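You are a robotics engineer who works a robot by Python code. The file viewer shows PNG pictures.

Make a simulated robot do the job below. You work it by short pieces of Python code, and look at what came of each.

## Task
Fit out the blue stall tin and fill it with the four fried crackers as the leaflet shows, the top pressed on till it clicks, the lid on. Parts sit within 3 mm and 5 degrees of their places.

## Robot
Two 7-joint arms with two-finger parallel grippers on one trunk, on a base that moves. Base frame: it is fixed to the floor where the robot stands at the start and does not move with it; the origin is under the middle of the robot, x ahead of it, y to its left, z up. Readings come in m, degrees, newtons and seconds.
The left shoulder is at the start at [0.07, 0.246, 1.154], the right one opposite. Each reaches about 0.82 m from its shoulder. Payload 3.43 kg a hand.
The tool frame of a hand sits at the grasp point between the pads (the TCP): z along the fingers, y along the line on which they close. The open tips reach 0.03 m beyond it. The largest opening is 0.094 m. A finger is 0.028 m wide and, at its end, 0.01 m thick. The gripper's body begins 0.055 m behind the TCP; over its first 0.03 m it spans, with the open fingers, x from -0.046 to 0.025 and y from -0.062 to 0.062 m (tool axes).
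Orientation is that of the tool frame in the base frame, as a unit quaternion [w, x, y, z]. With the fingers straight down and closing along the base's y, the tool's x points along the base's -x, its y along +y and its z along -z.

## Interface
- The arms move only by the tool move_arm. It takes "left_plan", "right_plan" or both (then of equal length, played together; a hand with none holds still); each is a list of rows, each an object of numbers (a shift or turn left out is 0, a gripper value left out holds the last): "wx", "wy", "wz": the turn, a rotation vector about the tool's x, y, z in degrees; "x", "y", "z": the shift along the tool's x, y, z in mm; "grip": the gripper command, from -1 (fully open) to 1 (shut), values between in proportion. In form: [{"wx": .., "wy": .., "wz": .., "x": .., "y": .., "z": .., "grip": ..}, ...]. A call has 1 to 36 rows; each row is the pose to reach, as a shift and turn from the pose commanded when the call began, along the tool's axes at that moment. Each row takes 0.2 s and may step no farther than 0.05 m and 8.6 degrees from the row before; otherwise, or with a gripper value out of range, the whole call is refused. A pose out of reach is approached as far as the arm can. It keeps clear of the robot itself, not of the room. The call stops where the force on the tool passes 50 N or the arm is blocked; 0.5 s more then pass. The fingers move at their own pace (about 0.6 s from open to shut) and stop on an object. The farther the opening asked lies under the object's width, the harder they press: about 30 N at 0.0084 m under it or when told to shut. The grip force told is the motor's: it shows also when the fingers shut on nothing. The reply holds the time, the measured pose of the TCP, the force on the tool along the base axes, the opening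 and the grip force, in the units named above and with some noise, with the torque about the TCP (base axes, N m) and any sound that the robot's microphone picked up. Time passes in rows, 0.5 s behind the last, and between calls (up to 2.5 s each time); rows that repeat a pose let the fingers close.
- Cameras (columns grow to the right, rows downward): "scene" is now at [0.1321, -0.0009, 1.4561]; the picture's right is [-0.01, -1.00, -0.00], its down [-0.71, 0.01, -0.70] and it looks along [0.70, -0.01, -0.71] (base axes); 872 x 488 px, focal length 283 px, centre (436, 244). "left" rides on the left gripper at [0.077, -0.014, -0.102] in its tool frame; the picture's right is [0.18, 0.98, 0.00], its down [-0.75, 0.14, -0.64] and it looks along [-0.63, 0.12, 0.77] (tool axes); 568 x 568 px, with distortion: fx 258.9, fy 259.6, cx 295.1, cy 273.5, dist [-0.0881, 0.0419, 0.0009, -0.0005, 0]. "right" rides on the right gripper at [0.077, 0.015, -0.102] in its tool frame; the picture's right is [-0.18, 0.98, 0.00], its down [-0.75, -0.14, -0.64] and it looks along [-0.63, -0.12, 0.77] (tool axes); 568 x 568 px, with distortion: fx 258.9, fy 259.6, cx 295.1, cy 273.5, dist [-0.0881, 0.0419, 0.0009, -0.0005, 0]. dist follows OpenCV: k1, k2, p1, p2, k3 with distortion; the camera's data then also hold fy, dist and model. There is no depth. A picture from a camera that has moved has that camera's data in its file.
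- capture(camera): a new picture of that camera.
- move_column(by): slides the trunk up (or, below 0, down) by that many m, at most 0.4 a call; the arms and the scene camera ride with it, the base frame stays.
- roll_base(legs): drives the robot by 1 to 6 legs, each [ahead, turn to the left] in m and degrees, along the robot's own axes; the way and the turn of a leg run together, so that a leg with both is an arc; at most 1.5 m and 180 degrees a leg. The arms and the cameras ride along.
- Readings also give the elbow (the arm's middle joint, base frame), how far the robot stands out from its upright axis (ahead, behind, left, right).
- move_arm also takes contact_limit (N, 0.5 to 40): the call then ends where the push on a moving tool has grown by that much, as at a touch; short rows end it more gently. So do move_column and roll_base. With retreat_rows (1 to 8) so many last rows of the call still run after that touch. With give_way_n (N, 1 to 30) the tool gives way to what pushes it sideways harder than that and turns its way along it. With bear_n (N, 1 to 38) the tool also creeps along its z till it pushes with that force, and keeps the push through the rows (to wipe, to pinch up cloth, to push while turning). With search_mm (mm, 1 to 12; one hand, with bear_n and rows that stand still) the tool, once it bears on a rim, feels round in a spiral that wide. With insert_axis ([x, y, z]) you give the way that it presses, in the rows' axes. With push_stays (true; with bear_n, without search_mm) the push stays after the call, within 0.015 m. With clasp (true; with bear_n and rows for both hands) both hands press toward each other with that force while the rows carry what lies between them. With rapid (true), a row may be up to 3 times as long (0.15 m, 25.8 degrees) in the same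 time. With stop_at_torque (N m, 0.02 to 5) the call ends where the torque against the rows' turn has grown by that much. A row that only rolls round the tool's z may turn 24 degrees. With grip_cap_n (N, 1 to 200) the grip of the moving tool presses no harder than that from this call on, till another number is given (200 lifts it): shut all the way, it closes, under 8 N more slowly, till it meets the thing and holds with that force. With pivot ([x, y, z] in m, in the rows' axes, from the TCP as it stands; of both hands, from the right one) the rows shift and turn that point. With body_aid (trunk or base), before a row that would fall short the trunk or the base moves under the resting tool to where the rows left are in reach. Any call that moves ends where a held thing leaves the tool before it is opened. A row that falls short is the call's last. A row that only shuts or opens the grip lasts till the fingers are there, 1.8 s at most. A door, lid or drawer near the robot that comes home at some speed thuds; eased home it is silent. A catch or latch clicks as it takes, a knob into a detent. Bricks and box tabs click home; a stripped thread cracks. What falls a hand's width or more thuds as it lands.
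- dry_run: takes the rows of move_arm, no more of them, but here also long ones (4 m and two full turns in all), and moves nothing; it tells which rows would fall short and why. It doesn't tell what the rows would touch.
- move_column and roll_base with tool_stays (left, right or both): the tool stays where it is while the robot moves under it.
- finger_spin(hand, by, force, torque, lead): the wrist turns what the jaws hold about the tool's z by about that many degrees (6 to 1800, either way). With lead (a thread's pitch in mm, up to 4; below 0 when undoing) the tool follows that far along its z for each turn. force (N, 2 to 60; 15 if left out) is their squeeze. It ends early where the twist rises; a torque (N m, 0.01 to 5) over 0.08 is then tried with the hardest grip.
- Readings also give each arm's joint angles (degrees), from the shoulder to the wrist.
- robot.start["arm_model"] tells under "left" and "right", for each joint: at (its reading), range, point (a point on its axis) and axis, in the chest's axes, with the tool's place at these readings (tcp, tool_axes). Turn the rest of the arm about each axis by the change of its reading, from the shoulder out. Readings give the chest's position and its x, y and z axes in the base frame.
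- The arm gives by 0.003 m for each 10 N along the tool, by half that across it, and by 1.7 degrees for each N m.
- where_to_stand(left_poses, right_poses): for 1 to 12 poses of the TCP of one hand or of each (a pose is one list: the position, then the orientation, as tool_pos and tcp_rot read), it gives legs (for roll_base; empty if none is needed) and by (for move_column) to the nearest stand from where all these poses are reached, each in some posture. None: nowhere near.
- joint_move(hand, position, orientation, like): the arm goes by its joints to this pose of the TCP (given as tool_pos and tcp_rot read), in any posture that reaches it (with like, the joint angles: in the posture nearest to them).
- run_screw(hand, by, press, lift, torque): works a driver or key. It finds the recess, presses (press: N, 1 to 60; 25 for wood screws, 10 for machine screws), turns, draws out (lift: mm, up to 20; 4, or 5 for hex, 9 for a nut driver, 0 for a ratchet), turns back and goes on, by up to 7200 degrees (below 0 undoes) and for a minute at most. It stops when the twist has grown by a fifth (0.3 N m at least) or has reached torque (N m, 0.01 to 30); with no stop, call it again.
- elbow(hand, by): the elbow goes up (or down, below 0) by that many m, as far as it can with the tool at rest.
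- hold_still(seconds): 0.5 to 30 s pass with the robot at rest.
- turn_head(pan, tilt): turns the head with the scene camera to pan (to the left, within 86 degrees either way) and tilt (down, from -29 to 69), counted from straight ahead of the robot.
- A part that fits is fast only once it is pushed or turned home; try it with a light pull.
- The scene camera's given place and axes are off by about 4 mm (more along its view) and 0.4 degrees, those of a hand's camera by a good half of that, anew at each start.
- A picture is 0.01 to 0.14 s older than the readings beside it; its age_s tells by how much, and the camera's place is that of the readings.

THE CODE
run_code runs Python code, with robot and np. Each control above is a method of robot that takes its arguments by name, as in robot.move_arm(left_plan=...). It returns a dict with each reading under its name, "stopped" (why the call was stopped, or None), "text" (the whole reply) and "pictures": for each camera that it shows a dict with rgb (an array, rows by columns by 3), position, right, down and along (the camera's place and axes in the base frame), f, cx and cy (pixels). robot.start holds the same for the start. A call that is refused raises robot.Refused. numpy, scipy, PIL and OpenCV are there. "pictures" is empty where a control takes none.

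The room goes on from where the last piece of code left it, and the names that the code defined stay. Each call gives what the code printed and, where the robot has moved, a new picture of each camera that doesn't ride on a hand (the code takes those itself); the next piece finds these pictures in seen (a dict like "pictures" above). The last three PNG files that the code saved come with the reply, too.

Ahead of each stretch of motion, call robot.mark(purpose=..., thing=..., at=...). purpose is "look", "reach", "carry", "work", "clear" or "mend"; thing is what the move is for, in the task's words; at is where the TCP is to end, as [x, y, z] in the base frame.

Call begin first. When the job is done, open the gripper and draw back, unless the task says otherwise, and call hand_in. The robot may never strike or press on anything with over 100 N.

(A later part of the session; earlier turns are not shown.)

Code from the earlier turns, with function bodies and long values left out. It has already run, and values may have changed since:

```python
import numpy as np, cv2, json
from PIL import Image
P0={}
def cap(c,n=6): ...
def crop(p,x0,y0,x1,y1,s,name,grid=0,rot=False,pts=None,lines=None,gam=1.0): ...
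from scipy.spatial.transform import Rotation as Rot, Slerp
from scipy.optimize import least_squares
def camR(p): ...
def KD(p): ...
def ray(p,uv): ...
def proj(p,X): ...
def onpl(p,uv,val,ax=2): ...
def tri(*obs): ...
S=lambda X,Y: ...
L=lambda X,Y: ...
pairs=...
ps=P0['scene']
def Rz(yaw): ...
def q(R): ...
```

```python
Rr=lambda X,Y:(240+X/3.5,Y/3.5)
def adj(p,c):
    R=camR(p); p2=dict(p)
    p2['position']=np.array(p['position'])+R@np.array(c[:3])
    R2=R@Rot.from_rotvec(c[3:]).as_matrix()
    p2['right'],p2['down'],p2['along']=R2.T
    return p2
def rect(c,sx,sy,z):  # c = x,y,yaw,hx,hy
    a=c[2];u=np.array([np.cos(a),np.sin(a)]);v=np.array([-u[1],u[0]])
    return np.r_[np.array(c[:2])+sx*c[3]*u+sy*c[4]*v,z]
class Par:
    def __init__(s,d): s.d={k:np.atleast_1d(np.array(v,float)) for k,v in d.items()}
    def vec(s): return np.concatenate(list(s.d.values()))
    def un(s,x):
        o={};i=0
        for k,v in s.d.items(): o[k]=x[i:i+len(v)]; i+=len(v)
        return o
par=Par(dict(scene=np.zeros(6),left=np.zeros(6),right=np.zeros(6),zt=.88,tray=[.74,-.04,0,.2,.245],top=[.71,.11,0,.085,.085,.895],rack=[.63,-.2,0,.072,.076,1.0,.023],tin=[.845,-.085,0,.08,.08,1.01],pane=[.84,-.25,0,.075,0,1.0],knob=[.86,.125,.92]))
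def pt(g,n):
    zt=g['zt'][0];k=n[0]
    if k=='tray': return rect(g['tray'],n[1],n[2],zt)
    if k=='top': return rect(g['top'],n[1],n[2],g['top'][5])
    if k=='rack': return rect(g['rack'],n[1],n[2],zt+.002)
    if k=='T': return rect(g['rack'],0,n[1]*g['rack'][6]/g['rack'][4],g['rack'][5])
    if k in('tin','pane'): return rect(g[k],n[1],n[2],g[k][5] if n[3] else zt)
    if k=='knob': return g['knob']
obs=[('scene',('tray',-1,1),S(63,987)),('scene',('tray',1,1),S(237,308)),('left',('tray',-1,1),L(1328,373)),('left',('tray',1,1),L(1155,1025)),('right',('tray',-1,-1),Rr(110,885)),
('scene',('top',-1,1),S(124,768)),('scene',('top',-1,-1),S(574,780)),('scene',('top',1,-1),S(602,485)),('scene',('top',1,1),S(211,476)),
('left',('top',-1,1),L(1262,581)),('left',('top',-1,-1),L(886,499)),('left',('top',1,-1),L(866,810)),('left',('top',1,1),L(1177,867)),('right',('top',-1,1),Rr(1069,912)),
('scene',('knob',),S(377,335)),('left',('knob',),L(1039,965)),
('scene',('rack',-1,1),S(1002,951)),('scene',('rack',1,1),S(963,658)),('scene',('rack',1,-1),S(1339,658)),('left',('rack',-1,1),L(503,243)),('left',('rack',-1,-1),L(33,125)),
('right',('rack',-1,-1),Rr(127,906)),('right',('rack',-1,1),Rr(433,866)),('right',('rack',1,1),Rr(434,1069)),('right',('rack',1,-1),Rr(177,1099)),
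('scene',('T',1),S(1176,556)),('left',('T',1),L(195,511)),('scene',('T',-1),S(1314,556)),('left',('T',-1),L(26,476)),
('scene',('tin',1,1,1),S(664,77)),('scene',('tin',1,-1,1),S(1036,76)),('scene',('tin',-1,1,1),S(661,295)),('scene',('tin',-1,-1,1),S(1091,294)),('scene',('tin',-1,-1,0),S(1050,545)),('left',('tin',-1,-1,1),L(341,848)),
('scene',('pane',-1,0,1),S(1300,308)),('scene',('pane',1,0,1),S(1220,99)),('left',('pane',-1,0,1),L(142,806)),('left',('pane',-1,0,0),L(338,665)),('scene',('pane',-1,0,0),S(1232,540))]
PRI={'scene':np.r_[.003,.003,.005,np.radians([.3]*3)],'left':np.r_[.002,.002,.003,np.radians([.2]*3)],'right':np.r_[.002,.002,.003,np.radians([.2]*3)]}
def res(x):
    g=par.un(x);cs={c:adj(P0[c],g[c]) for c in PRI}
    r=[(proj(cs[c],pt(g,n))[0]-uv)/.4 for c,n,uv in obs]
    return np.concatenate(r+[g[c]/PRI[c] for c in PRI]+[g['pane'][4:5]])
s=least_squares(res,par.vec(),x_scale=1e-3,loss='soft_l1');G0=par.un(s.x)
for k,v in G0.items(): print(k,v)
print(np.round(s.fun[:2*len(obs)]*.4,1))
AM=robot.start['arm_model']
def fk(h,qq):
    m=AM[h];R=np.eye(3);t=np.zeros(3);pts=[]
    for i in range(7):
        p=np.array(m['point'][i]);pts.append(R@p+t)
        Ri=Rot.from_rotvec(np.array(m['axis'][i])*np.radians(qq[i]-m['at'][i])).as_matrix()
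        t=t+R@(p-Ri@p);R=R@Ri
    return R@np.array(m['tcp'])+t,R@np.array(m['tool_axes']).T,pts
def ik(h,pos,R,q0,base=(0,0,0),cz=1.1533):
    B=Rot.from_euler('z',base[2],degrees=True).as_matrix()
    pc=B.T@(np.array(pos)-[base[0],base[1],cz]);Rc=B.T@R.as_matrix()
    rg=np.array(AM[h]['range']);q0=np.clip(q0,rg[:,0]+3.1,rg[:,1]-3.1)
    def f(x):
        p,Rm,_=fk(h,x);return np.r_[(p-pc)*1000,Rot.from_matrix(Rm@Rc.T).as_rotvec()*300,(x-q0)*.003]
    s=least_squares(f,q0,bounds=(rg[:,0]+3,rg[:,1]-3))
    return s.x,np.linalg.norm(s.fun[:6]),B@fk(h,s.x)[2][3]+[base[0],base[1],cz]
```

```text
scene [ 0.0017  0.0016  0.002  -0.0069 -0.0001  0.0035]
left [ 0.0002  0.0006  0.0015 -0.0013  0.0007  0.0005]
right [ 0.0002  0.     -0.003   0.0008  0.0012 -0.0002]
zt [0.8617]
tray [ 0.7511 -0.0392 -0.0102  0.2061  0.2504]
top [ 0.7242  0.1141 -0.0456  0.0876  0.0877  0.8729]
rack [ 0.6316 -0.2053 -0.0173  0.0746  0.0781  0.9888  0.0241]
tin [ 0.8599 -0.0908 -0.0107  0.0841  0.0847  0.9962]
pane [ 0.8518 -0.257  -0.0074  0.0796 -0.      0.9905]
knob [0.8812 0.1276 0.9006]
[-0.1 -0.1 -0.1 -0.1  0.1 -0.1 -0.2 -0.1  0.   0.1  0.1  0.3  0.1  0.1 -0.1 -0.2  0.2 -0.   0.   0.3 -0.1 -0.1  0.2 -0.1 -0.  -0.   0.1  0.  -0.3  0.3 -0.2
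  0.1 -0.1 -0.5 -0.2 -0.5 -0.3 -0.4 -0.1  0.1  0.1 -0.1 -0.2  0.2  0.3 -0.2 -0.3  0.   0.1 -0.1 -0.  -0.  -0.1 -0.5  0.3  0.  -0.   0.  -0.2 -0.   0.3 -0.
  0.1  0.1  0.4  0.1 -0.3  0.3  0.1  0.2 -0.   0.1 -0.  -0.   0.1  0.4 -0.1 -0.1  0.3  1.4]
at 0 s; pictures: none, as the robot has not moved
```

```python
q0=np.array(robot.start['right_joint angles'])
def keyposes(yaw):
    return [('pane',[.852,-.257,1.005],0),('paneup',[.852,-.257,1.16],0),('slot',[.782,-.09,1.16],yaw),('rack',[.632,-.205,.99],yaw),('rackup',[.632,-.205,1.15],yaw),('tinup',[.865,-.09,1.15],yaw),('cr1',[.58,-.045,.965],yaw),('cr1up',[.58,-.045,1.1],yaw),('far',[.915,-.09,.97],yaw),('farup',[.915,-.09,1.125],yaw),('knob',[.881,.128,.915],yaw),('top',[.72,.06,.9],yaw)]
for base,cz in [((.15,0,30),1.153),((.15,0,40),1.153),((.15,-.03,45),1.153),((.15,-.03,45),1.07),((.15,-.1,55),1.1),((.15,-.15,60),1.053)]:
  for yaw in (90,-90):
    print(base,cz,yaw);qq=q0
    for n,p,y in keyposes(yaw):
        qq,e,el=ik('right',p,Rz(y),qq,base,cz)
        print('   ',n,np.round(qq),round(e,1),np.round(el,2))
```

```text
. -85. 119.] 0.0 [ 0.46 -0.12  1.43]
    rack [167.  -2. -55. 139.  31. -43.  71.] 0.0 [ 0.43 -0.1   1.43]
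    rackup [167. -20. -67. 125.  46. -85.  80.] 13.6 [ 0.37 -0.04  1.42]
    tinup [141.   2. -52.  72.  58. -97. 109.] 0.0 [ 0.53 -0.05  1.37]
    cr1 [167.  -9. -18. 141.  32. -39. 105.] 23.7 [ 0.41 -0.06  1.43]
    cr1up [167. -20. -34. 127.  50. -76. 103.] 80.6 [ 0.37 -0.02  1.42]
    far [124.  15. -39.  66.  47. -74. 103.] 0.0 [ 0.61 -0.06  1.29]
    farup [136.  15. -42.  56.  49. -98. 117.] 0.0 [ 0.58 -0.08  1.34]
    knob [109.  -1. -30.  52.  54. -76. 126.] 0.0 [0.58 0.03 1.23]
    top [135. -15. -22. 108.  56. -47. 100.] 0.0 [0.49 0.05 1.33]
(0.15, -0.03, 45) 1.153 90
    pane [ 144.  108.   58.   88.  -51. -141.   82.] 0.0 [ 0.55 -0.37  1.09]
    paneup [  64.   98.  144.   79.  -20. -161.   99.] 9.1 [ 0.57 -0.37  1.19]
    slot [ 149.   84.   60.   97.   -9. -161.   40.] 0.0 [ 0.6  -0.33  1.19]
    rack [ 126.  138.   75.  141.  -27. -161.   31.] 2.4 [ 0.42 -0.42  1.03]
    rackup [  88.  124.  129.  129.    7. -160.   37.] 0.0 [ 0.45 -0.43  1.18]
    tinup [ 107.   75.  101.   76.  -21. -161.   27.] 0.0 [ 0.63 -0.28  1.19]
    cr1 [ 141.  100.   42.  141.  -49. -122.   42.] 28.4 [ 0.58 -0.36  1.11]
    cr1up [ 149.   94.   63.  140.   -7. -148.   67.] 0.0 [ 0.59 -0.35  1.15]
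    far [ 115.   74.   58.   70.  -49. -103.  -19.] 0.0 [ 0.64 -0.28  1.18]
    farup [ 132.   67.   58.   61.  -33. -130.   -7.] 0.0 [ 0.63 -0.26  1.23]
    knob [100.  42.  60.  54. -43. -90. -11.] 0.0 [ 0.66 -0.11  1.18]
    top [110.  70.  57. 109. -62. -88.  18.] 0.0 [ 0.65 -0.25  1.18]
(0.15, -0.03, 45) 1.153 -90
    pane [ 144.  108.   58.   88.  -51. -141.   82.] 0.0 [ 0.55 -0.37  1.09]
    paneup [  64.   98.  144.   79.  -20. -161.   99.] 9.1 [ 0.57 -0.37  1.19]
    slot [  48.  117.  144.  110.  -31. -108.  169.] 84.4 [ 0.51 -0.39  1.25]
    rack [ 52. 144. 115. 141. -47. -80. 158.] 2.5 [ 0.39 -0.41  1.3 ]
    rackup [  58.  144.  139.  128.  -13. -116.  169.] 13.9 [ 0.38 -0.41  1.29]
    tinup [  56.   94.  144.   91.  -43. -122.  169.] 92.5 [ 0.59 -0.35  1.18]
    cr1 [ 21. 132. 144. 141. -44. -62. 169.] 61.1 [ 0.51 -0.34  1.33]
    cr1up [ 47. 140. 144. 141. -21. -87. 169.] 78.6 [ 0.42 -0.39  1.32]
    far [  67.   74.  121.   70.  -59. -119.  169.] 0.0 [ 0.64 -0.28  1.13]
    farup [ 138.   65.   47.   61.  -30. -125.  169.] 0.0 [ 0.63 -0.25  1.25]
    knob [104.  40.  51.  54. -37. -86. 166.] 0.0 [ 0.66 -0.11  1.19]
    top [143.  34.   4. 109. -35. -48. 169.] 0.0 [ 0.61 -0.15  1.33]
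(0.15, -0.03, 45) 1.07 90
    pane [167.  28. -50.  84.  14. -78.  15.] 0.0 [ 0.54 -0.21  1.3 ]
    paneup [ 167.   23.  -51.   63.   32. -111.   26.] 0.0 [ 0.52 -0.2   1.32]
    slot [ 167.   -1.  -43.   85.   42. -103.  -56.] 0.0 [ 0.45 -0.11  1.35]
    rack [ 167.  -18.  -65.  137.   42.  -66. -105.] 0.0 [ 0.38 -0.05  1.34]
    rackup [ 167.  -20.  -75.  112.   51. -106.  -88.] 29.8 [ 0.37 -0.05  1.34]
    tinup [ 145.    4.  -58.   63.   65. -114.  -60.] 0.0 [ 0.53 -0.06  1.29]
    cr1 [167. -20. -30. 137.  49. -60. -81.] 56.4 [ 0.38 -0.03  1.33]
    cr1up [ 167.  -20.  -43.  112.   56. -102.  -62.] 107.1 [ 0.38 -0.04  1.34]
    far [132.  13. -47.  67.  52. -85. -73.] 0.0 [ 0.59 -0.06  1.24]
    farup [ 140.   18.  -47.   46.   56. -115.  -52.] 0.0 [ 0.58 -0.1   1.26]
    knob [117.  -2. -37.  55.  60. -86. -50.] 0.0 [0.57 0.03 1.18]
    top [144. -20. -29. 110.  59. -61. -73.] 0.0 [0.44 0.04 1.28]
(0.15, -0.03, 45) 1.07 -90
    pane [167.  28. -50.  84.  14. -78.  15.] 0.0 [ 0.54 -0.21  1.3 ]
    paneup [ 167.   23.  -51.   63.   32. -111.   26.] 0.0 [ 0.52 -0.2   1.32]
    slot [ 159.   -8.  -54.   86.   55. -106.  117.] 0.0 [ 0.45 -0.06  1.34]
    rack [167. -18. -65. 137.  42. -66.  75.] 0.0 [ 0.38 -0.05  1.34]
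    rackup [ 167.  -20.  -75.  112.   51. -106.   92.] 29.9 [ 0.37 -0.05  1.34]
    tinup [ 145.    4.  -58.   63.   65. -114.  120.] 0.0 [ 0.53 -0.06  1.29]
    cr1 [167. -20. -30. 137.  49. -60.  99.] 56.5 [ 0.38 -0.03  1.33]
    cr1up [ 167.  -20.  -43.  112.   56. -102.  118.] 107.2 [ 0.38 -0.04  1.34]
    far [132.  13. -47.  67.  52. -85. 107.] 0.0 [ 0.59 -0.06  1.24]
    farup [ 140.   17.  -47.   46.   56. -115.  128.] 0.0 [ 0.58 -0.1   1.26]
    knob [118.  -2. -37.  55.  60. -86. 130.] 0.0 [0.57 0.03 1.18]
    top [144. -20. -29. 110.  59. -61. 107.] 0.0 [0.44 0.04 1.28]
(0.15, -0.1, 55) 1.1 90
    pane [167.  25. -61.  92.  19. -70.  10.] 0.0 [ 0.55 -0.21  1.34]
    paneup [ 167.   17.  -66.   76.   36. -100.   19.] 0.0 [ 0.52 -0.19  1.36]
    slot [167.  -2. -50.  93.  41. -96. -57.] 0.0 [ 0.45 -0.12  1.38]
    rack [ 167.  -15.  -66.  141.   39.  -60. -100.] 11.5 [ 0.4  -0.09  1.38]
    rackup [ 167.  -20.  -78.  119.   48. -100.  -86.] 41.0 [ 0.37 -0.09  1.37]
    tinup [ 147.    5.  -62.   73.   60. -105.  -62.] 0.0 [ 0.53 -0.07  1.33]
    cr1 [167. -20. -28. 141.  50. -53. -74.] 36.5 [ 0.37 -0.06  1.36]
    cr1up [167. -20. -42. 119.  53. -92. -58.] 97.8 [ 0.37 -0.07  1.37]
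    far [135.  18. -49.  74.  47. -77. -72.] 0.0 [ 0.6  -0.08  1.28]
    farup [ 145.   18.  -52.   59.   50. -104.  -56.] 0.0 [ 0.58 -0.11  1.31]
    knob [116.   6. -37.  55.  56. -81. -48.] 0.0 [0.58 0.01 1.2 ]
    top [139. -15. -32. 110.  59. -56. -70.] 0.0 [0.46 0.02 1.3 ]
(0.15, -0.1, 55) 1.1 -90
    pane [167.  25. -61.  92.  19. -70.  10.] 0.0 [ 0.55 -0.21  1.34]
    paneup [ 167.   17.  -66.   76.   36. -100.   19.] 0.0 [ 0.52 -0.19  1.36]
    slot [ 155.  -10.  -63.   93.   59. -102.  114.] 0.0 [ 0.45 -0.06  1.36]
    rack [167. -15. -66. 141.  39. -60.  80.] 11.6 [ 0.4  -0.09  1.38]
    rackup [ 167.  -20.  -78.  119.   48. -100.   94.] 41.1 [ 0.37 -0.09  1.37]
    tinup [ 147.    5.  -62.   73.   60. -105.  118.] 0.0 [ 0.53 -0.07  1.33]
    cr1 [167. -20. -28. 141.  50. -53. 106.] 36.6 [ 0.37 -0.06  1.36]
    cr1up [167. -20. -42. 119.  53. -92. 122.] 97.9 [ 0.37 -0.07  1.37]
    far [135.  18. -49.  74.  47. -77. 108.] 0.0 [ 0.6  -0.08  1.28]
    farup [ 145.   18.  -52.   59.   50. -104.  124.] 0.0 [ 0.58 -0.11  1.31]
    knob [116.   5. -37.  55.  56. -81. 132.] 0.0 [0.58 0.01 1.2 ]
    top [139. -15. -32. 110.  59. -56. 110.] 0.0 [0.46 0.02 1.3 ]
(0.15, -0.15, 60) 1.053 90
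    pane [167.  19. -65.  92.  26. -77.  13.] 0.0 [ 0.54 -0.21  1.31]
    paneup [ 167.   15.  -70.   71.   43. -111.   26.] 0.0 [ 0.52 -0.2   1.32]
    slot [ 167.   -2.  -52.   85.   45. -107.  -47.] 0.0 [ 0.45 -0.15  1.33]
    rack [167. -20. -69. 138.  42. -71. -92.] 20.6 [ 0.37 -0.11  1.33]
    rackup [ 167.  -20.  -79.  110.   54. -113.  -73.] 50.3 [ 0.37 -0.12  1.33]
    tinup [ 148.    7.  -65.   64.   65. -116.  -51.] 0.0 [ 0.53 -0.1   1.29]
    cr1 [167. -20. -31. 133.  49. -66. -62.] 56.8 [ 0.37 -0.1   1.32]
    cr1up [ 167.  -20.  -43.  107.   57. -107.  -43.] 99.2 [ 0.37 -0.1   1.32]
    far [139.  18. -53.  71.  49. -84. -66.] 0.0 [ 0.59 -0.1   1.24]
    farup [ 146.   21.  -53.   49.   54. -116.  -45.] 0.0 [ 0.59 -0.14  1.26]
    knob [117.   9. -40.  49.  60. -90. -40.] 0.0 [ 0.58 -0.02  1.16]
    top [141. -17. -38. 106.  61. -66. -62.] 0.0 [ 0.44 -0.01  1.26]
(0.15, -0.15, 60) 1.053 -90
    pane [167.  19. -65.  92.  26. -77.  13.] 0.0 [ 0.54 -0.21  1.31]
    paneup [ 167.   15.  -70.   71.   43. -111.   26.] 0.0 [ 0.52 -0.2   1.32]
    slot [ 155.   -9.  -67.   85.   64. -113.  124.] 0.0 [ 0.45 -0.09  1.31]
    rack [167. -20. -69. 138.  42. -71.  88.] 20.7 [ 0.37 -0.11  1.33]
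    rackup [ 167.  -20.  -79.  110.   54. -113.  107.] 50.5 [ 0.37 -0.12  1.33]
    tinup [ 148.    7.  -65.   64.   65. -116.  129.] 0.0 [ 0.53 -0.1   1.29]
    cr1 [167. -20. -31. 133.  49. -66. 118.] 56.9 [ 0.37 -0.1   1.32]
    cr1up [ 167.  -20.  -43.  107.   57. -107.  137.] 99.3 [ 0.37 -0.1   1.32]
    far [139.  18. -53.  71.  49. -84. 114.] 0.0 [ 0.59 -0.1   1.24]
    farup [ 146.   21.  -53.   49.   54. -116.  135.] 0.0 [ 0.59 -0.14  1.26]
    knob [117.   9. -40.  49.  60. -90. 140.] 0.0 [ 0.58 -0.02  1.16]
    top [141. -17. -38. 106.  61. -66. 118.] 0.0 [ 0.44 -0.01  1.26]
at 0 s; pictures: none, as the robot has not moved
```

```python
def rod(a,t):
    K=np.array([[0,-a[2],a[1]],[a[2],0,-a[0]],[-a[1],a[0],0]]);return np.eye(3)+np.sin(t)*K+(1-np.cos(t))*K@K
MM={h:(np.array(AM[h]['point']),np.array([np.array(a)/np.linalg.norm(a) for a in AM[h]['axis']]),np.array(AM[h]['at']),np.array(AM[h]['tcp']),np.array(AM[h]['tool_axes']).T,np.array(AM[h]['range'])) for h in AM}
def fkJ(h,qq):
    Pn,A,at,tcp,TA,rg=MM[h];R=np.eye(3);t=np.zeros(3);ps=[];ax=[]
    for i in range(7):
        ps.append(R@Pn[i]+t);ax.append(R@A[i]);Ri=rod(A[i],np.radians(qq[i]-at[i]));t=t+R@(Pn[i]-Ri@Pn[i]);R=R@Ri
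    p=R@tcp+t;ps=np.array(ps);ax=np.array(ax)
    return p,R@TA,np.vstack([np.cross(ax,p-ps).T,ax.T*.3]),ps
def ik2(h,pos,R,q0,base=(0,0,0),cz=1.1533,it=60):
    B=rod([0,0,1],np.radians(base[2]));o=np.array([base[0],base[1],cz]);pc=B.T@(np.array(pos)-o);Rc=B.T@R.as_matrix();rg=MM[h][5];x=np.array(q0,float)
    for k in range(it):
        p,Rm,J,ps=fkJ(h,x);e=np.r_[pc-p,cv2.Rodrigues(Rc@Rm.T)[0].ravel()*.3]
        Ji=J.T@np.linalg.inv(J@J.T+1e-4*np.eye(6));d=np.degrees(Ji@e)
        g=np.exp(-(x-rg[:,0])/10)-np.exp(-(rg[:,1]-x)/10);g[3]=0
        n=np.linalg.svd(J)[2][-1]
        if k<it-8: d=d+n*np.clip(n@g*15,-5,5)
        x=np.clip(x+d/max(1,abs(d).max()/8),rg[:,0],rg[:,1])
    return x,np.linalg.norm(e)*1000,np.minimum(x-rg[:,0],rg[:,1]-x).min(),B@ps[3]+o
print([n for n,_,_ in keyposes(0)])
for base in [(.16,0,20),(.16,0,25),(.16,0,30),(.16,0,35),(.16,.04,28),(.16,-.06,30),(.16,-.1,35)]:
 for cz in (1.153,1.22):
  for yaw in (90,-90):
    qq=q0;o=[]
    for n,p,y in keyposes(yaw):
        qq,e,m,el=ik2('right',p,Rz(y),qq,base,cz);o.append('%3d'%m if e<1 else 'x%2d'%e)
    print(base,cz,'%3d'%yaw,' '.join(o))
```

```text
['pane', 'paneup', 'slot', 'rack', 'rackup', 'tinup', 'cr1', 'cr1up', 'far', 'farup', 'knob', 'top']
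(0.16, 0, 20) 1.153  90  41  33  40  14  16  36  12  19  29 x 9 x32  54
(0.16, 0, 20) 1.153 -90  41  33  17   4 x27  24   7 x28  29 x 9 x33  21
(0.16, 0, 20) 1.22  90  48  36  45  15  19  45  14  14  26  20 x40 x724
(0.16, 0, 20) 1.22 -90  48  36  21  10 x 5  25  14   0  26  20 x40  20
(0.16, 0, 25) 1.153  90  35  29  36  11 x22  30   8  14  44  27 x13  50
(0.16, 0, 25) 1.153 -90  35  29  11   6 x27  25   3 x96  36  27 x13  24
(0.16, 0, 25) 1.22  90  41  31  43  11  15  39   9  10  42  39 x21  54
(0.16, 0, 25) 1.22 -90  41  31  15   9   0  26   9 x43  40  33 x21  23
(0.16, 0, 30) 1.153  90  32  25  30   7   8  26   3  10  54  35  25  44
(0.16, 0, 30) 1.153 -90  32  25   4   7 x24  24   0 x193  43  37  24  25
(0.16, 0, 30) 1.22  90  34  31  41   8  12  32   5   5  52  41 x 2 x817
(0.16, 0, 30) 1.22 -90  34  31   7   8   0  25   5 x105  44  39 x 1  24
(0.16, 0, 35) 1.153  90  17  23  12   5 x19  24 x 6 x195  38  33  26  27
(0.16, 0, 35) 1.153 -90  17  23  13   5 x19  24 x 6 x196  38  33  25  25
(0.16, 0, 35) 1.22  90  18  22  13   5   0  25   1 x119  41  35  27  26
(0.16, 0, 35) 1.22 -90  18  22  15   5   0  25   1 x119  41  35  26  25
(0.16, 0.04, 28) 1.153  90  32  27  28  10   9  26   1   8  53  35  35  41
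(0.16, 0.04, 28) 1.153 -90  32  27   3  10 x 5  25   0 x184  37  38  23  25
(0.16, 0.04, 28) 1.22  90  34  31  40  10  14  31   3   3  51  41  26  45
(0.16, 0.04, 28) 1.22 -90  34  31   7  10   2  25   3 x106  39  39  23  24
(0.16, -0.06, 30) 1.153  90  32  28  34   7   3  33  10  17  48  33 x22  54
(0.16, -0.06, 30) 1.153 -90  32  28  10   4 x63  24   5 x80  34  27 x22  21
(0.16, -0.06, 30) 1.22  90  37  31  45   8  12  40  12  12  46  43 x30  57
(0.16, -0.06, 30) 1.22 -90  37  31  13   8 x23  25  12 x28  38  32 x30  20
(0.16, -0.1, 35) 1.153  90  32  26  32   5   0  31  11  18  52  36 x24  55
(0.16, -0.1, 35) 1.153 -90  32  26   8   3 x81  24   6 x90  34  27 x23  20
(0.16, -0.1, 35) 1.22  90  34  32  44   6  10  38  13  13  50  44 x31  59
(0.16, -0.1, 35) 1.22 -90  34  32  11   6 x40  25  13 x30  38  32 x31  20
at 0 s; pictures: none, as the robot has not moved
```

```python
cs={c:adj(P0[c],G0[c]) for c in PRI}
c1=tri((cs['scene'],(466.5,472.3)),(cs['right'],Rr(280,157)))
c2=tri((cs['scene'],(406.8,472.8)),(cs['right'],Rr(525,95)))
print(c1,c2,onpl(cs['scene'],(505,412),0),onpl(cs['scene'],(256,412),0))
reach=0.16+c1[0][0]*np.cos(np.radians(25))-c1[0][1]*np.sin(np.radians(25));print('base corner will be at',reach)
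def show(r,h='right'):
    print('t',r['time_s'],'stopped',r['stopped'],'| pos',r[h+'_tool_pos'],'rot',r[h+'_tcp_rot'],'F',r[h+'_force'],'T',r[h+'_wrist_torque'],'w',r[h+'_gripper_width'],'gf',r[h+'_finger_force'],'\n  q',r[h+'_joint angles'],'elbow',r[h+'_elbow'],'chest',r['chest position'])
    for k in r:
        if k not in robot.start: print('  ',k,r[k])
if reach<0.475:
    robot.mark(purpose='reach',thing='window pane',at=[0.583,-0.004,1.133])
    r=robot.roll_base(legs=[[0.165,25]]);print(r['text'])
    P1={c:cap(c,8) for c in PRI}
    crop(P1['right'],0,0,568,400,2.5,'r.png',grid=20)
    crop(P1['left'],0,0,568,400,2.5,'l.png',rot=True)
```

```text
(array([ 0.2516, -0.1092,  0.1659]), [array([0., 0.]), array([0., 0.])]) (array([0.2508, 0.1013, 0.1896]), [array([-0., -0.]), array([-0., -0.])]) [ 0.4788 -0.3164  0.    ] [0.4931 0.8164 0.    ]
base corner will be at 0.43419384339063405
time_s: 2.5
left_tool_pos: [0.5777, 0.3882, 1.2335]
left_tcp_rot: [0.0, -0.214, 0.977, 0.001]
left_force: [0.3, 0.3, 0.3]
left_wrist_torque: [-0.02, 0.0, -0.02]
left_gripper_width: 0.0942
left_finger_force: 0.0
left_joint angles: [149.2, 15.4, 40.8, 71.6, 6.2, -112.3, 67.6]
left_elbow: [0.2442, 0.4106, 1.3912]
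right_tool_pos: [0.582, -0.0059, 1.1332]
right_tcp_rot: [0.0, -0.215, 0.977, 0.002]
right_force: [0.3, 0.0, -0.2]
right_wrist_torque: [0.0, 0.01, -0.01]
right_gripper_width: 0.0937
right_finger_force: 0.1
right_joint angles: [168.9, 49.1, 36.3, 125.1, -15.8, -98.6, 79.5]
right_elbow: [0.4705, -0.3211, 1.347]
trunk travel left (down, up): [-0.734, 0.106]
robot x, y, heading: [0.1587, 0.0303, 24.6]
stands out: [0.586, 0.272, 0.383, 0.532]
chest position: [0.1597, 0.0341, 1.1544]
chest axes: [[0.9082, 0.4185, 0.0001], [-0.4185, 0.9082, 0.0003], [0.0, -0.0003, 1.0]]
head pan, tilt: [-0.6, 45.3]
at 2 s; pictures: scene, r.png, l.png
```

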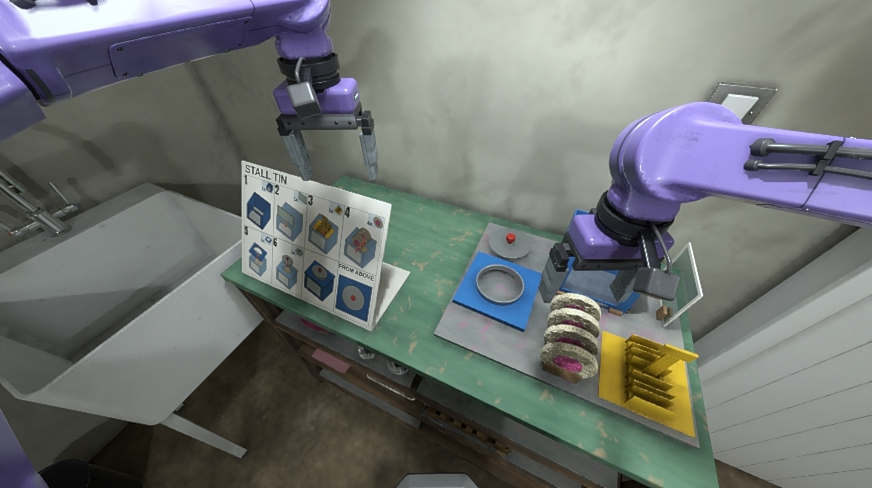

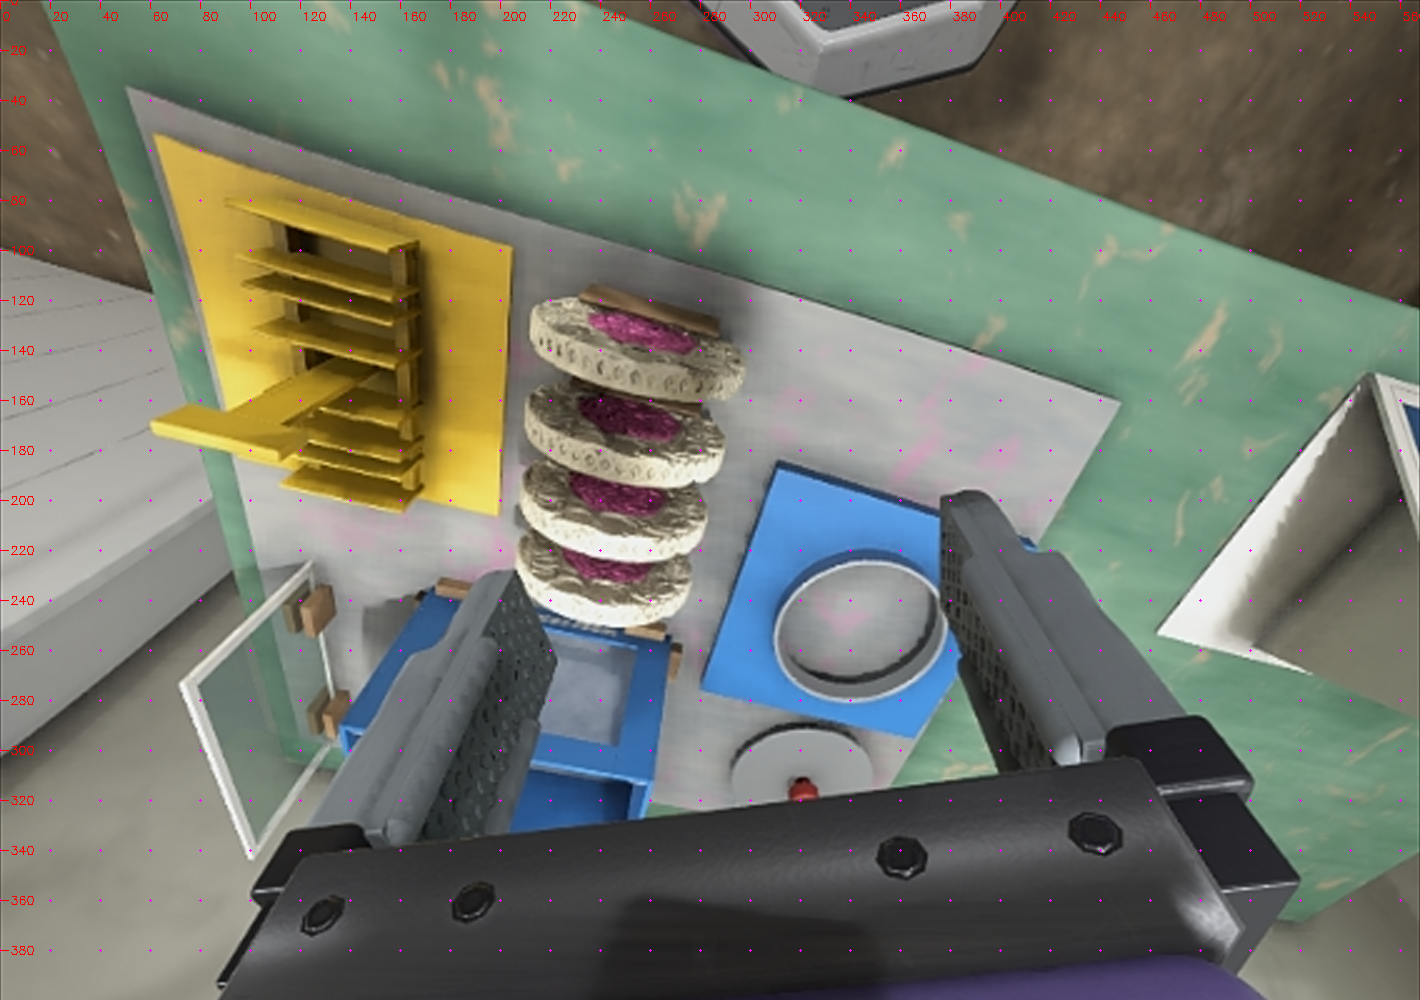

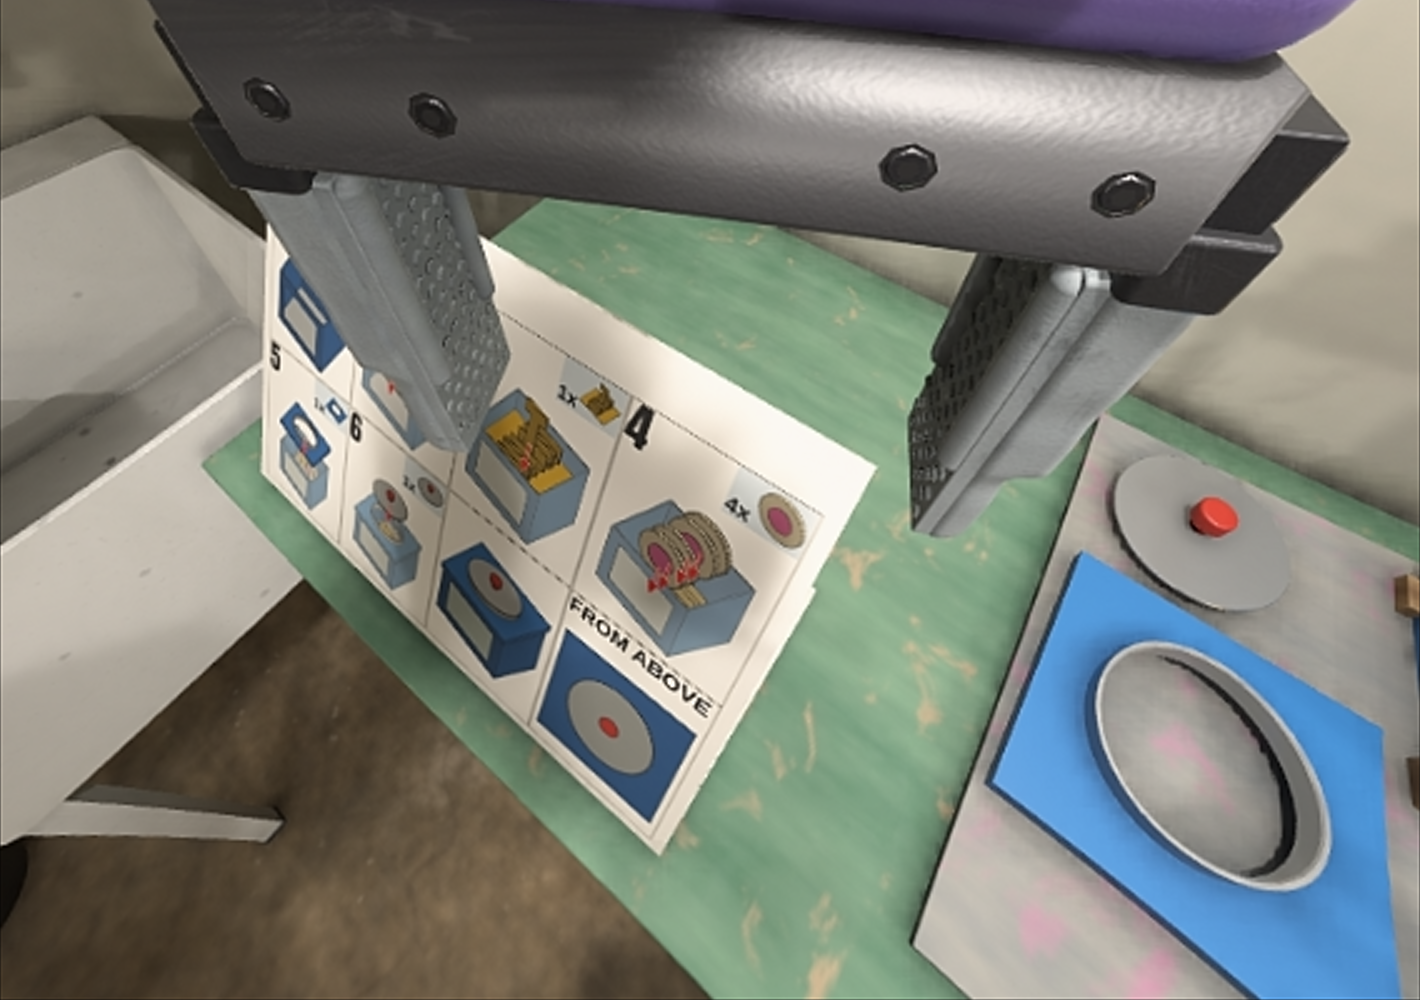

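```python
def Rq(w): return Rot.from_quat([w[1],w[2],w[3],w[0]])
def cap(c,n=8):
    rs=[robot.capture(camera=c) for i in range(n)];ps=[r['pictures'][c] for r in rs]
    p=dict(ps[-1])
    for k in('rgb','position','right','down','along'): p[k]=np.mean([np.asarray(x[k],float) for x in ps],0)
    p['sd']=np.std([x['position'] for x in ps],0);p['sda']=np.std([x['along'] for x in ps],0)
    if 'right_tool_pos' in rs[0]:
        p['tcp']=np.mean([r['right_tool_pos'] for r in rs],0);p['R']=Rot.concatenate([Rq(r['right_tcp_rot']) for r in rs]).mean()
    return p
print(robot.capture(camera='right')['text'])
P1={c:cap(c,8) for c in PRI}
for c in P1: print(c,P1[c]['position'],P1[c]['sd'],P1[c]['sda'],P1[c].get('tcp'))
Ll=lambda X,Y:(568-X/2.5,400-Y/2.5)
# rectify the leaflet from the left camera
def virt(p,look,up,f,W,H,name=None):
    z=np.array(look,float);z/=np.linalg.norm(z);x=np.cross(z,up);x/=np.linalg.norm(x);y=np.cross(z,x)
    u,v=np.meshgrid((np.arange(W)+.5-W/2)/f,(np.arange(H)+.5-H/2)/f)
    d=(u[...,None]*x+v[...,None]*y+z).reshape(-1,3)
    uv=projf(p,d+p['position']).reshape(H,W,2).astype(np.float32)-.5
    im=np.clip(cv2.remap(np.asarray(p['rgb'],np.float32),uv[...,0],uv[...,1],cv2.INTER_CUBIC),0,255).astype(np.uint8)
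    if name: Image.fromarray(im).save(name)
    return im
def projf(p,X):
    K,D=KD(p);Xc=(np.atleast_2d(X)-p['position'])@camR(p);x=Xc[:,0]/Xc[:,2];y=Xc[:,1]/Xc[:,2];r2=x*x+y*y
    k=1+D[0]*r2+D[1]*r2*r2
    return np.c_[(x*k+2*D[2]*x*y+D[3]*(r2+2*x*x))*K[0,0]+K[0,2],(y*k+D[2]*(r2+2*y*y)+2*D[3]*x*y)*K[1,1]+K[1,2]]
proj=projf
def plane_img(p,o,ex,ey,W,H,name=None,gam=1):
    u,v=np.meshgrid(np.arange(W)+.5,np.arange(H)+.5)
    X=(np.array(o)+u[...,None]*np.array(ex)+v[...,None]*np.array(ey)).reshape(-1,3)
    uv=projf(p,X).reshape(H,W,2).astype(np.float32)-.5
    im=np.clip(cv2.remap(np.asarray(p['rgb'],np.float32),uv[...,0],uv[...,1],cv2.INTER_CUBIC),0,255)
    im=(255*(im/255)**gam).astype(np.uint8)
    if name: Image.fromarray(im).save(name)
    return im
dn=np.array([.5-.638,0,.86-1.12]);dn/=np.linalg.norm(dn)
plane_img(P1['left'],[.638,.66,1.12],[0,-.00024,0],dn*.00024,1400,1250,'l.png')
crop(P1['scene'],425,205,725,455,5,'s.png',grid=10)
crop(P1['right'],40,25,310,355,4.4,'r.png',grid=10)
```

```text
taken
scene [0.2794 0.0888 1.4562] [0. 0. 0.] [0. 0. 0.] None
left [0.5133 0.3421 1.3362] [0. 0. 0.] [0. 0. 0.] None
right [ 0.5053 -0.0249  1.2355] [0. 0. 0.] [0. 0. 0.] None
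at 2 s; pictures: l.png, s.png, r.png
```

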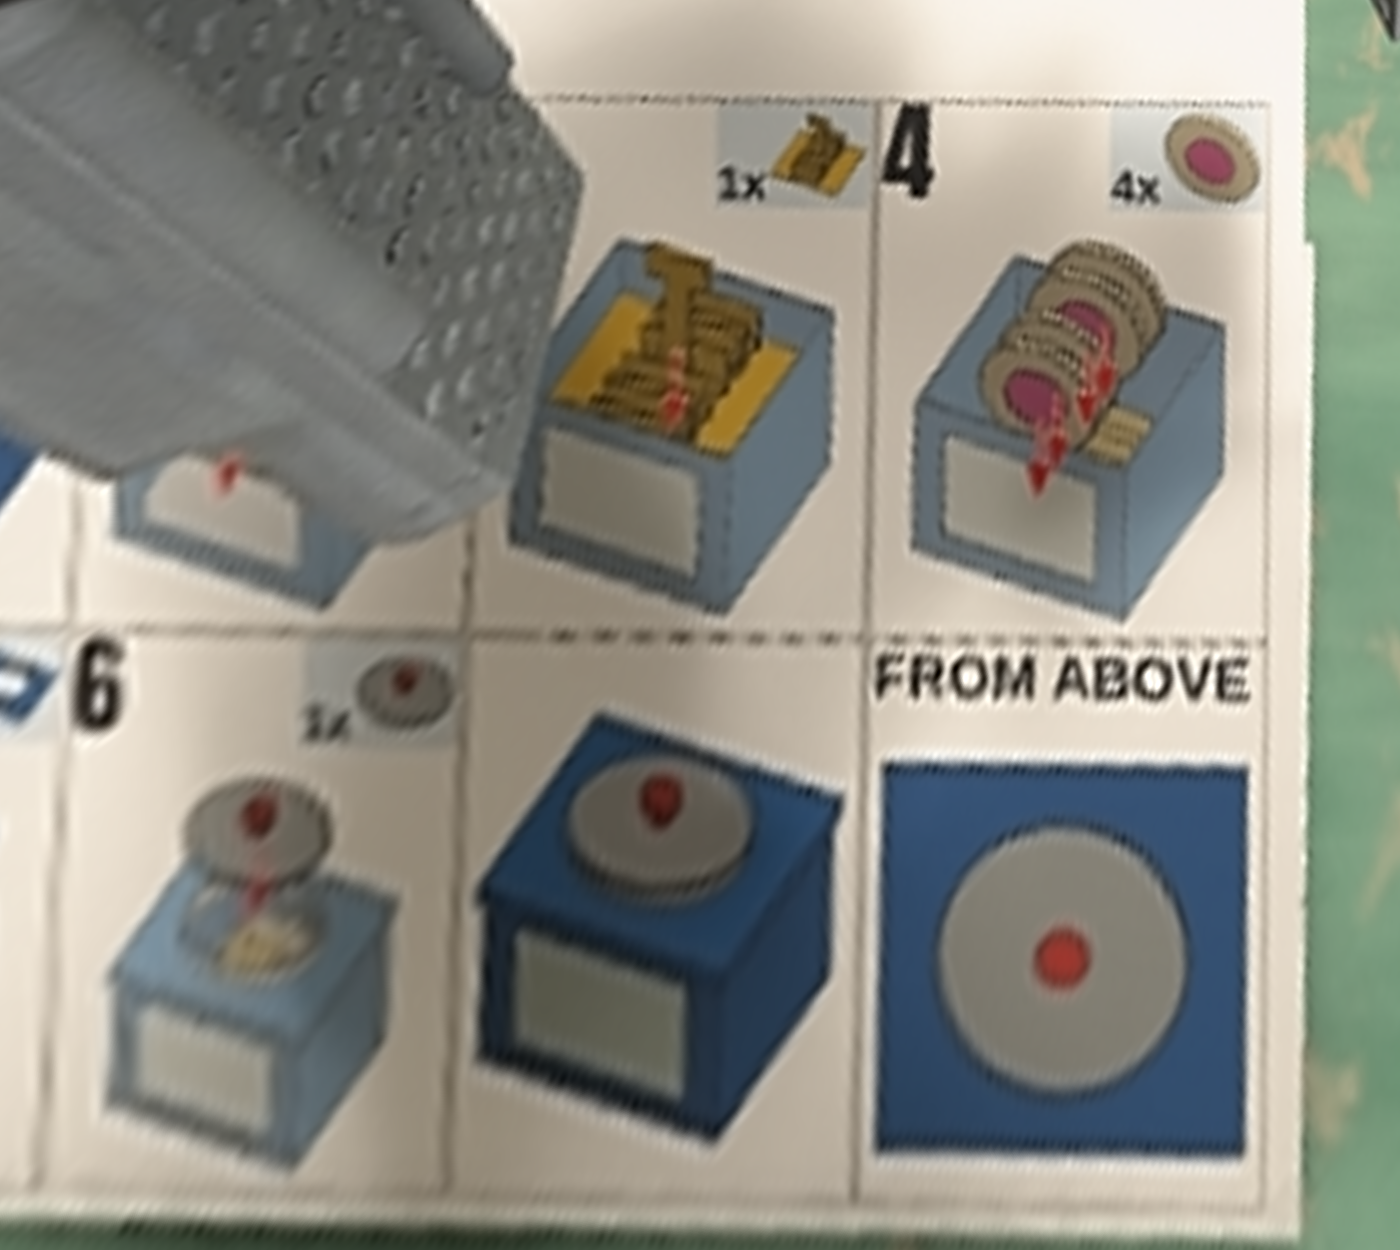

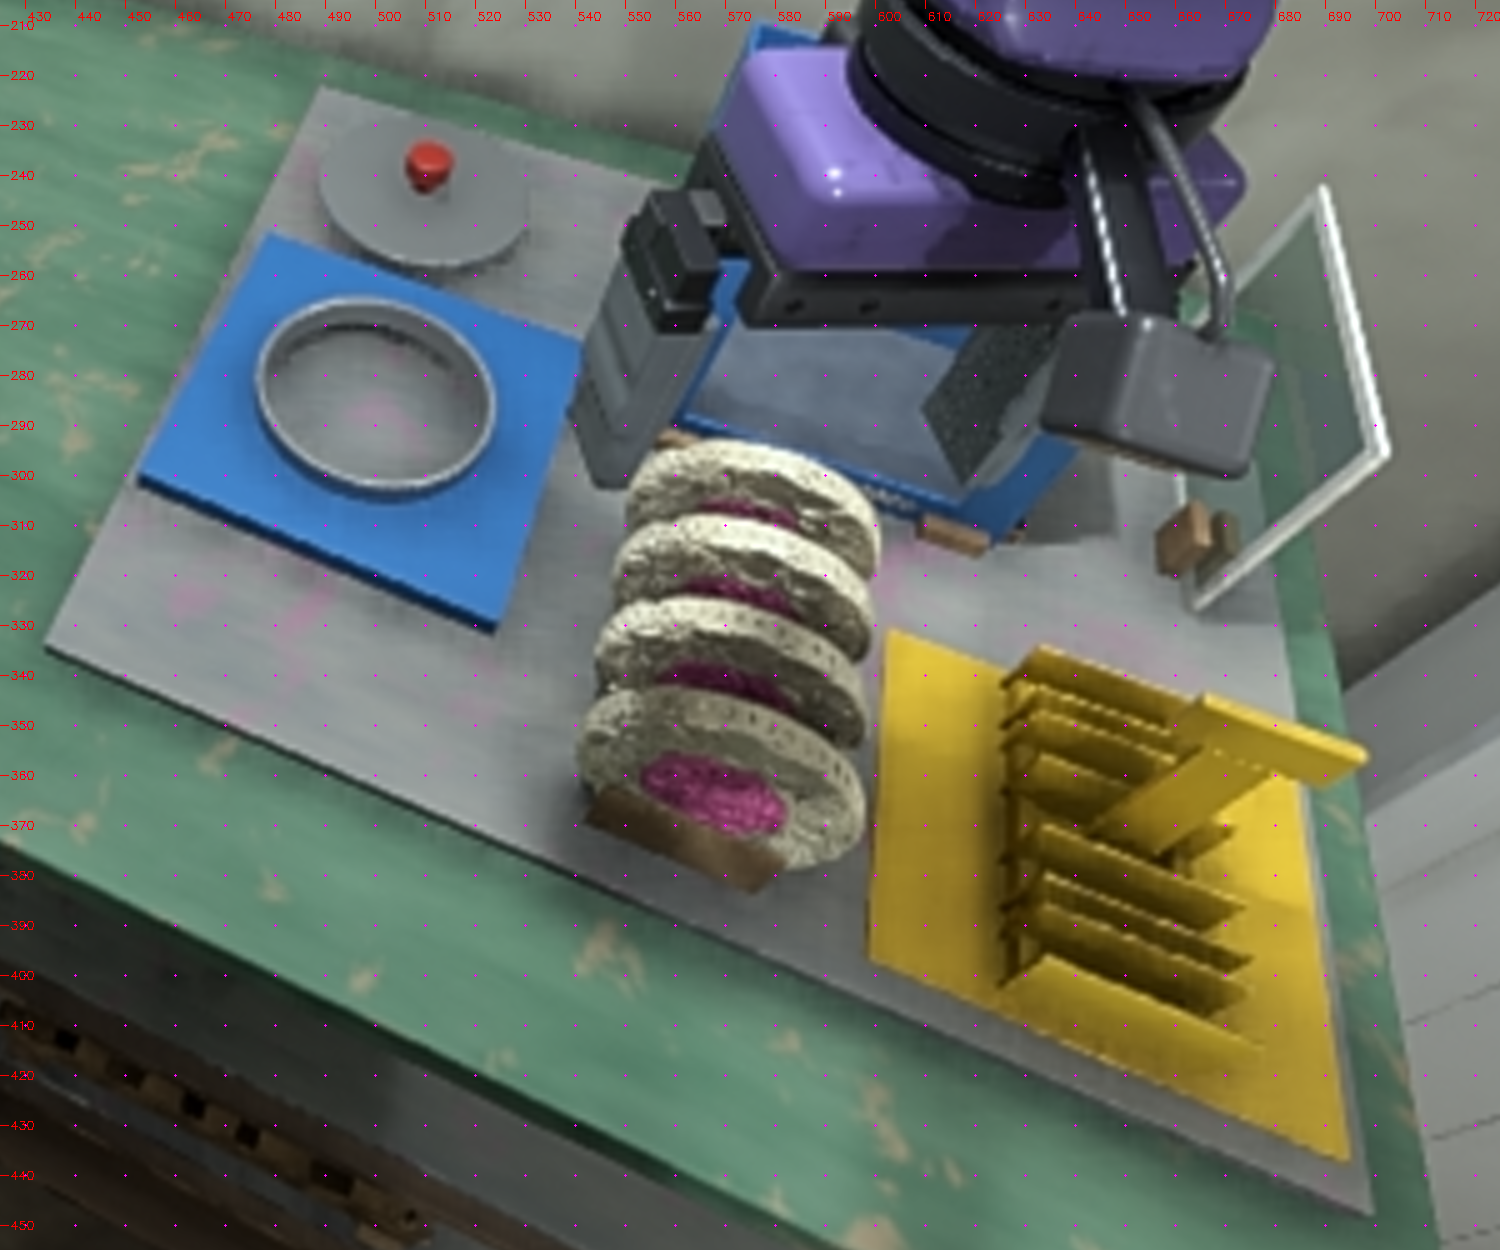

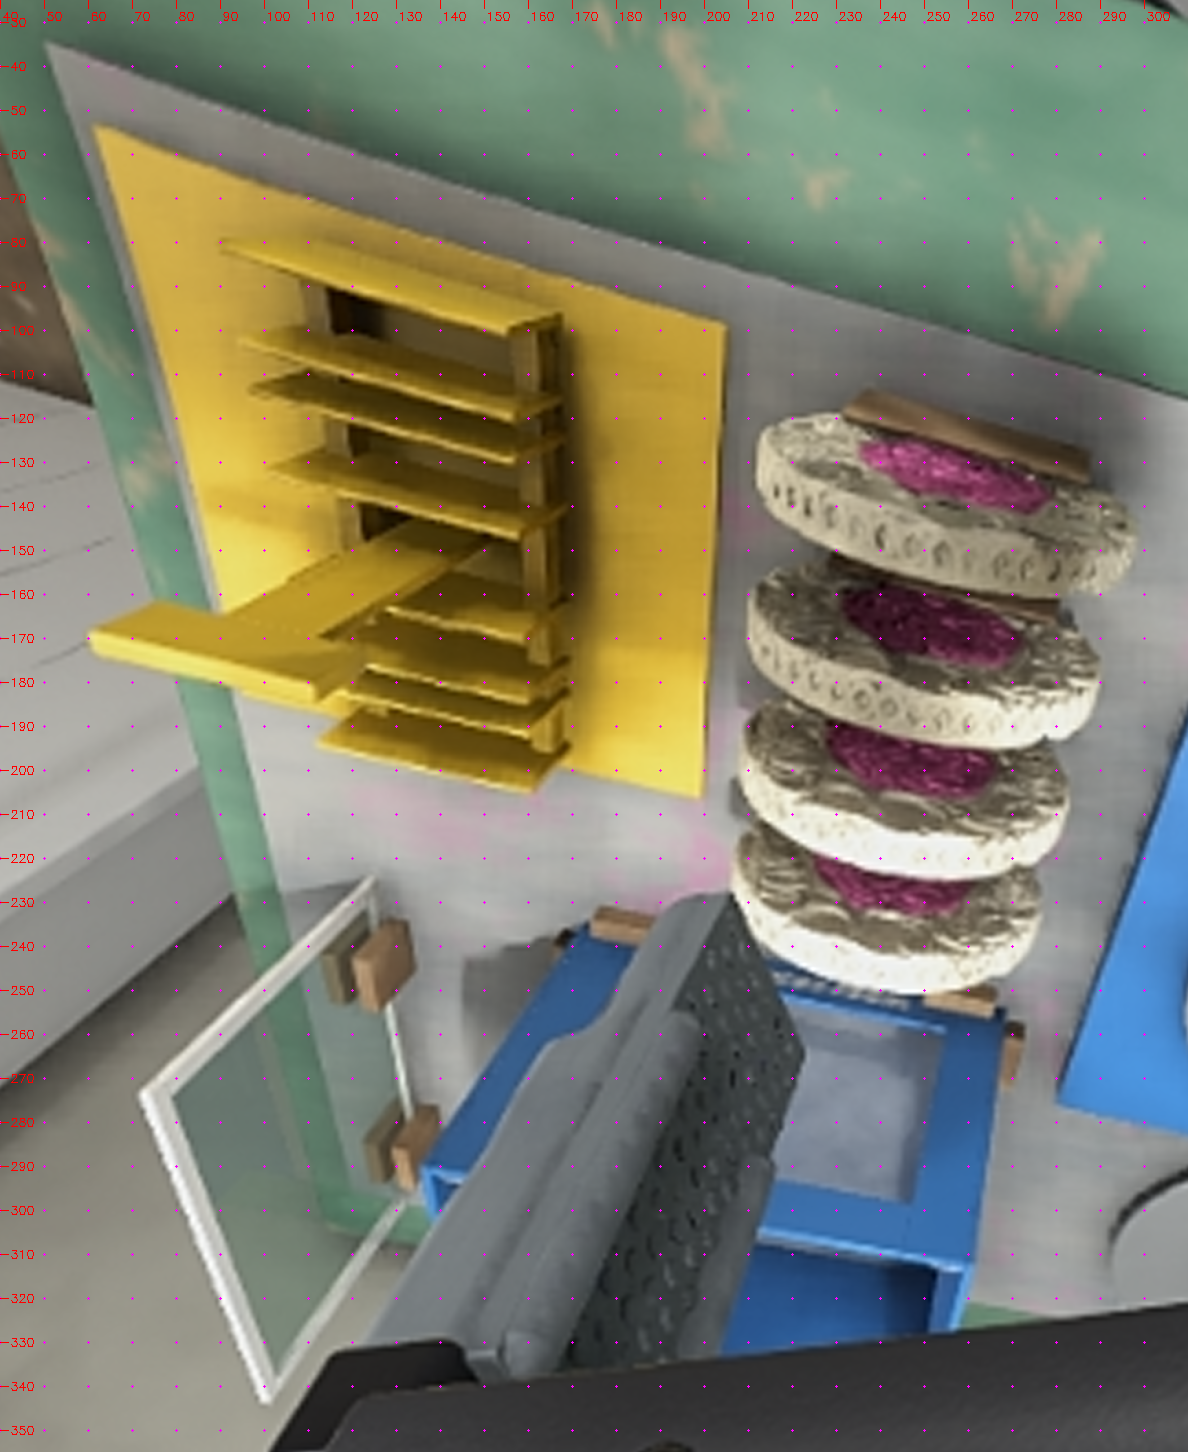

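```python
S1=lambda X,Y:(425+X/5,205+Y/5);R1=lambda X,Y:(40+X/4.4,25+Y/4.4)
V={}
for c in PRI: V[c+'0']=(c,P0[c]);V[c+'1']=(c,P1[c])
OBS=[(c+'0',n,uv) for c,n,uv in obs[:-1]]
def add(v,f,l):
    for n,xy in l: OBS.append((v,n,f(*xy)))
add('scene1',S1,[(('tray',1,1),(322,85)),(('tray',-1,1),(44,643)),(('tray',-1,-1),(1374,1213)),(('top',1,1),(268,233)),(('top',-1,1),(138,472)),(('top',-1,-1),(497,623)),(('knob',),(430,158)),(('rack',1,1),(888,628)),(('rack',-1,1),(868,958)),(('rack',-1,-1),(1351,1163)),(('T',1),(1203,698)),(('T',-1),(1368,756)),(('pane',1,0,1),(1323,185)),(('pane',-1,0,1),(1389,457)),(('pane',-1,0,0),(1195,612)),(('tin',1,1,1),(755,22))])
add('right1',R1,[(('tray',-1,-1),(46,42)),(('rack',-1,-1),(93,123)),(('rack',-1,1),(727,324)),(('rack',1,1),(701,797)),(('T',1),(314,693)),(('T',-1),(90,643)),(('pane',-1,0,1),(141,1094)),(('pane',1,0,1),(267,1402)),(('pane',-1,0,0),(374,877)),(('tin',-1,-1,1),(420,1166)),(('tin',-1,1,1),(973,1264)),(('tin',-1,1,0),(1006,1010)),(('top',1,-1),(1057,1102))])
add('right1',lambda X,Y:(X/2.5,Y/2.5),[(('tray',-1,1),(1120,402)),(('top',-1,-1),(777,468)),(('top',1,1),(916,737))])
add('left1',Ll,[(('tray',-1,1),(913,944)),(('tray',1,1),(1101,413)),(('top',1,1),(1084,551)),(('top',-1,1),(992,779)),(('top',1,-1),(1384,730)),(('knob',),(1216,514))])
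def res(x):
    g=par.un(x);cs={v:adj(p,g[c]) for v,(c,p) in V.items()}
    r=[(proj(cs[c],pt(g,n))[0]-uv)/.3 for c,n,uv in OBS]
    return np.concatenate(r+[g[c]/PRI[c] for c in PRI]+[g['pane'][4:5]])
def fit(x0):
    s=least_squares(res,x0,x_scale=1e-3,loss='soft_l1');G=par.un(s.x);sd=par.un(np.sqrt(np.diag(np.linalg.pinv(s.jac.T@s.jac))))
    for k,v in G.items(): print(k,v,'+-',np.round(sd[k]*1000,1))
    e=(s.fun[:2*len(OBS)]*.3).reshape(-1,2);print('rms',e.std(),[(o[:2],np.round(x,1)) for o,x in zip(OBS,e) if abs(x).max()>.7])
    return s.x,G
xx,G=fit(s.x)
```

```text
scene [ 0.0015  0.0007  0.0018 -0.0081 -0.0031  0.0057] +- [1.6 1.9 2.1 1.6 2.3 2.1]
left [ 0.0013  0.0026  0.0025 -0.0013  0.0045  0.0028] +- [1.4 2.  2.5 2.  2.5 2.3]
right [-0.0002 -0.0013 -0.0034  0.0022  0.0024  0.0022] +- [1.6 1.8 2.8 1.4 2.1 2.1]
zt [0.8559] +- [3.2]
tray [ 0.7566 -0.0371 -0.01    0.2083  0.2533] +- [3.1 2.  2.6 0.9 0.9]
top [ 0.7274  0.1177 -0.049   0.0878  0.0884  0.8705] +- [2.8 1.7 3.2 0.4 0.4 3.3]
rack [ 0.6349 -0.2049 -0.0169  0.0753  0.0789  0.9851  0.0237] +- [3.  2.1 3.  0.3 0.3 3.  0.3]
tin [ 0.8629 -0.089  -0.0107  0.0836  0.085   0.9937] +- [3.7 2.2 3.8 0.8 0.4 3. ]
pane [ 0.856  -0.2562 -0.0033  0.08   -0.      0.9867] +- [   3.9    2.6    4.4    0.6 1000.     3. ]
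knob [0.8924 0.1317 0.8903] +- [3.6 2.1 3.5]
rms 0.3427886900616297 [(('right0', ('tray', -1, -1)), array([0.1, 1. ])), (('right0', ('top', -1, 1)), array([0.3, 0.8])), (('scene0', ('knob',)), array([-0. ,  0.8])), (('scene0', ('tin', -1, -1, 0)), array([-0.3,  0.8])), (('scene1', ('pane', -1, 0, 1)), array([-0.2, -0.9])), (('right1', ('pane', -1, 0, 0)), array([-2.1, -0.2])), (('right1', ('top', 1, 1)), array([-1.1, -0.2]))]
at 2 s; pictures: none, as the robot has not moved
```

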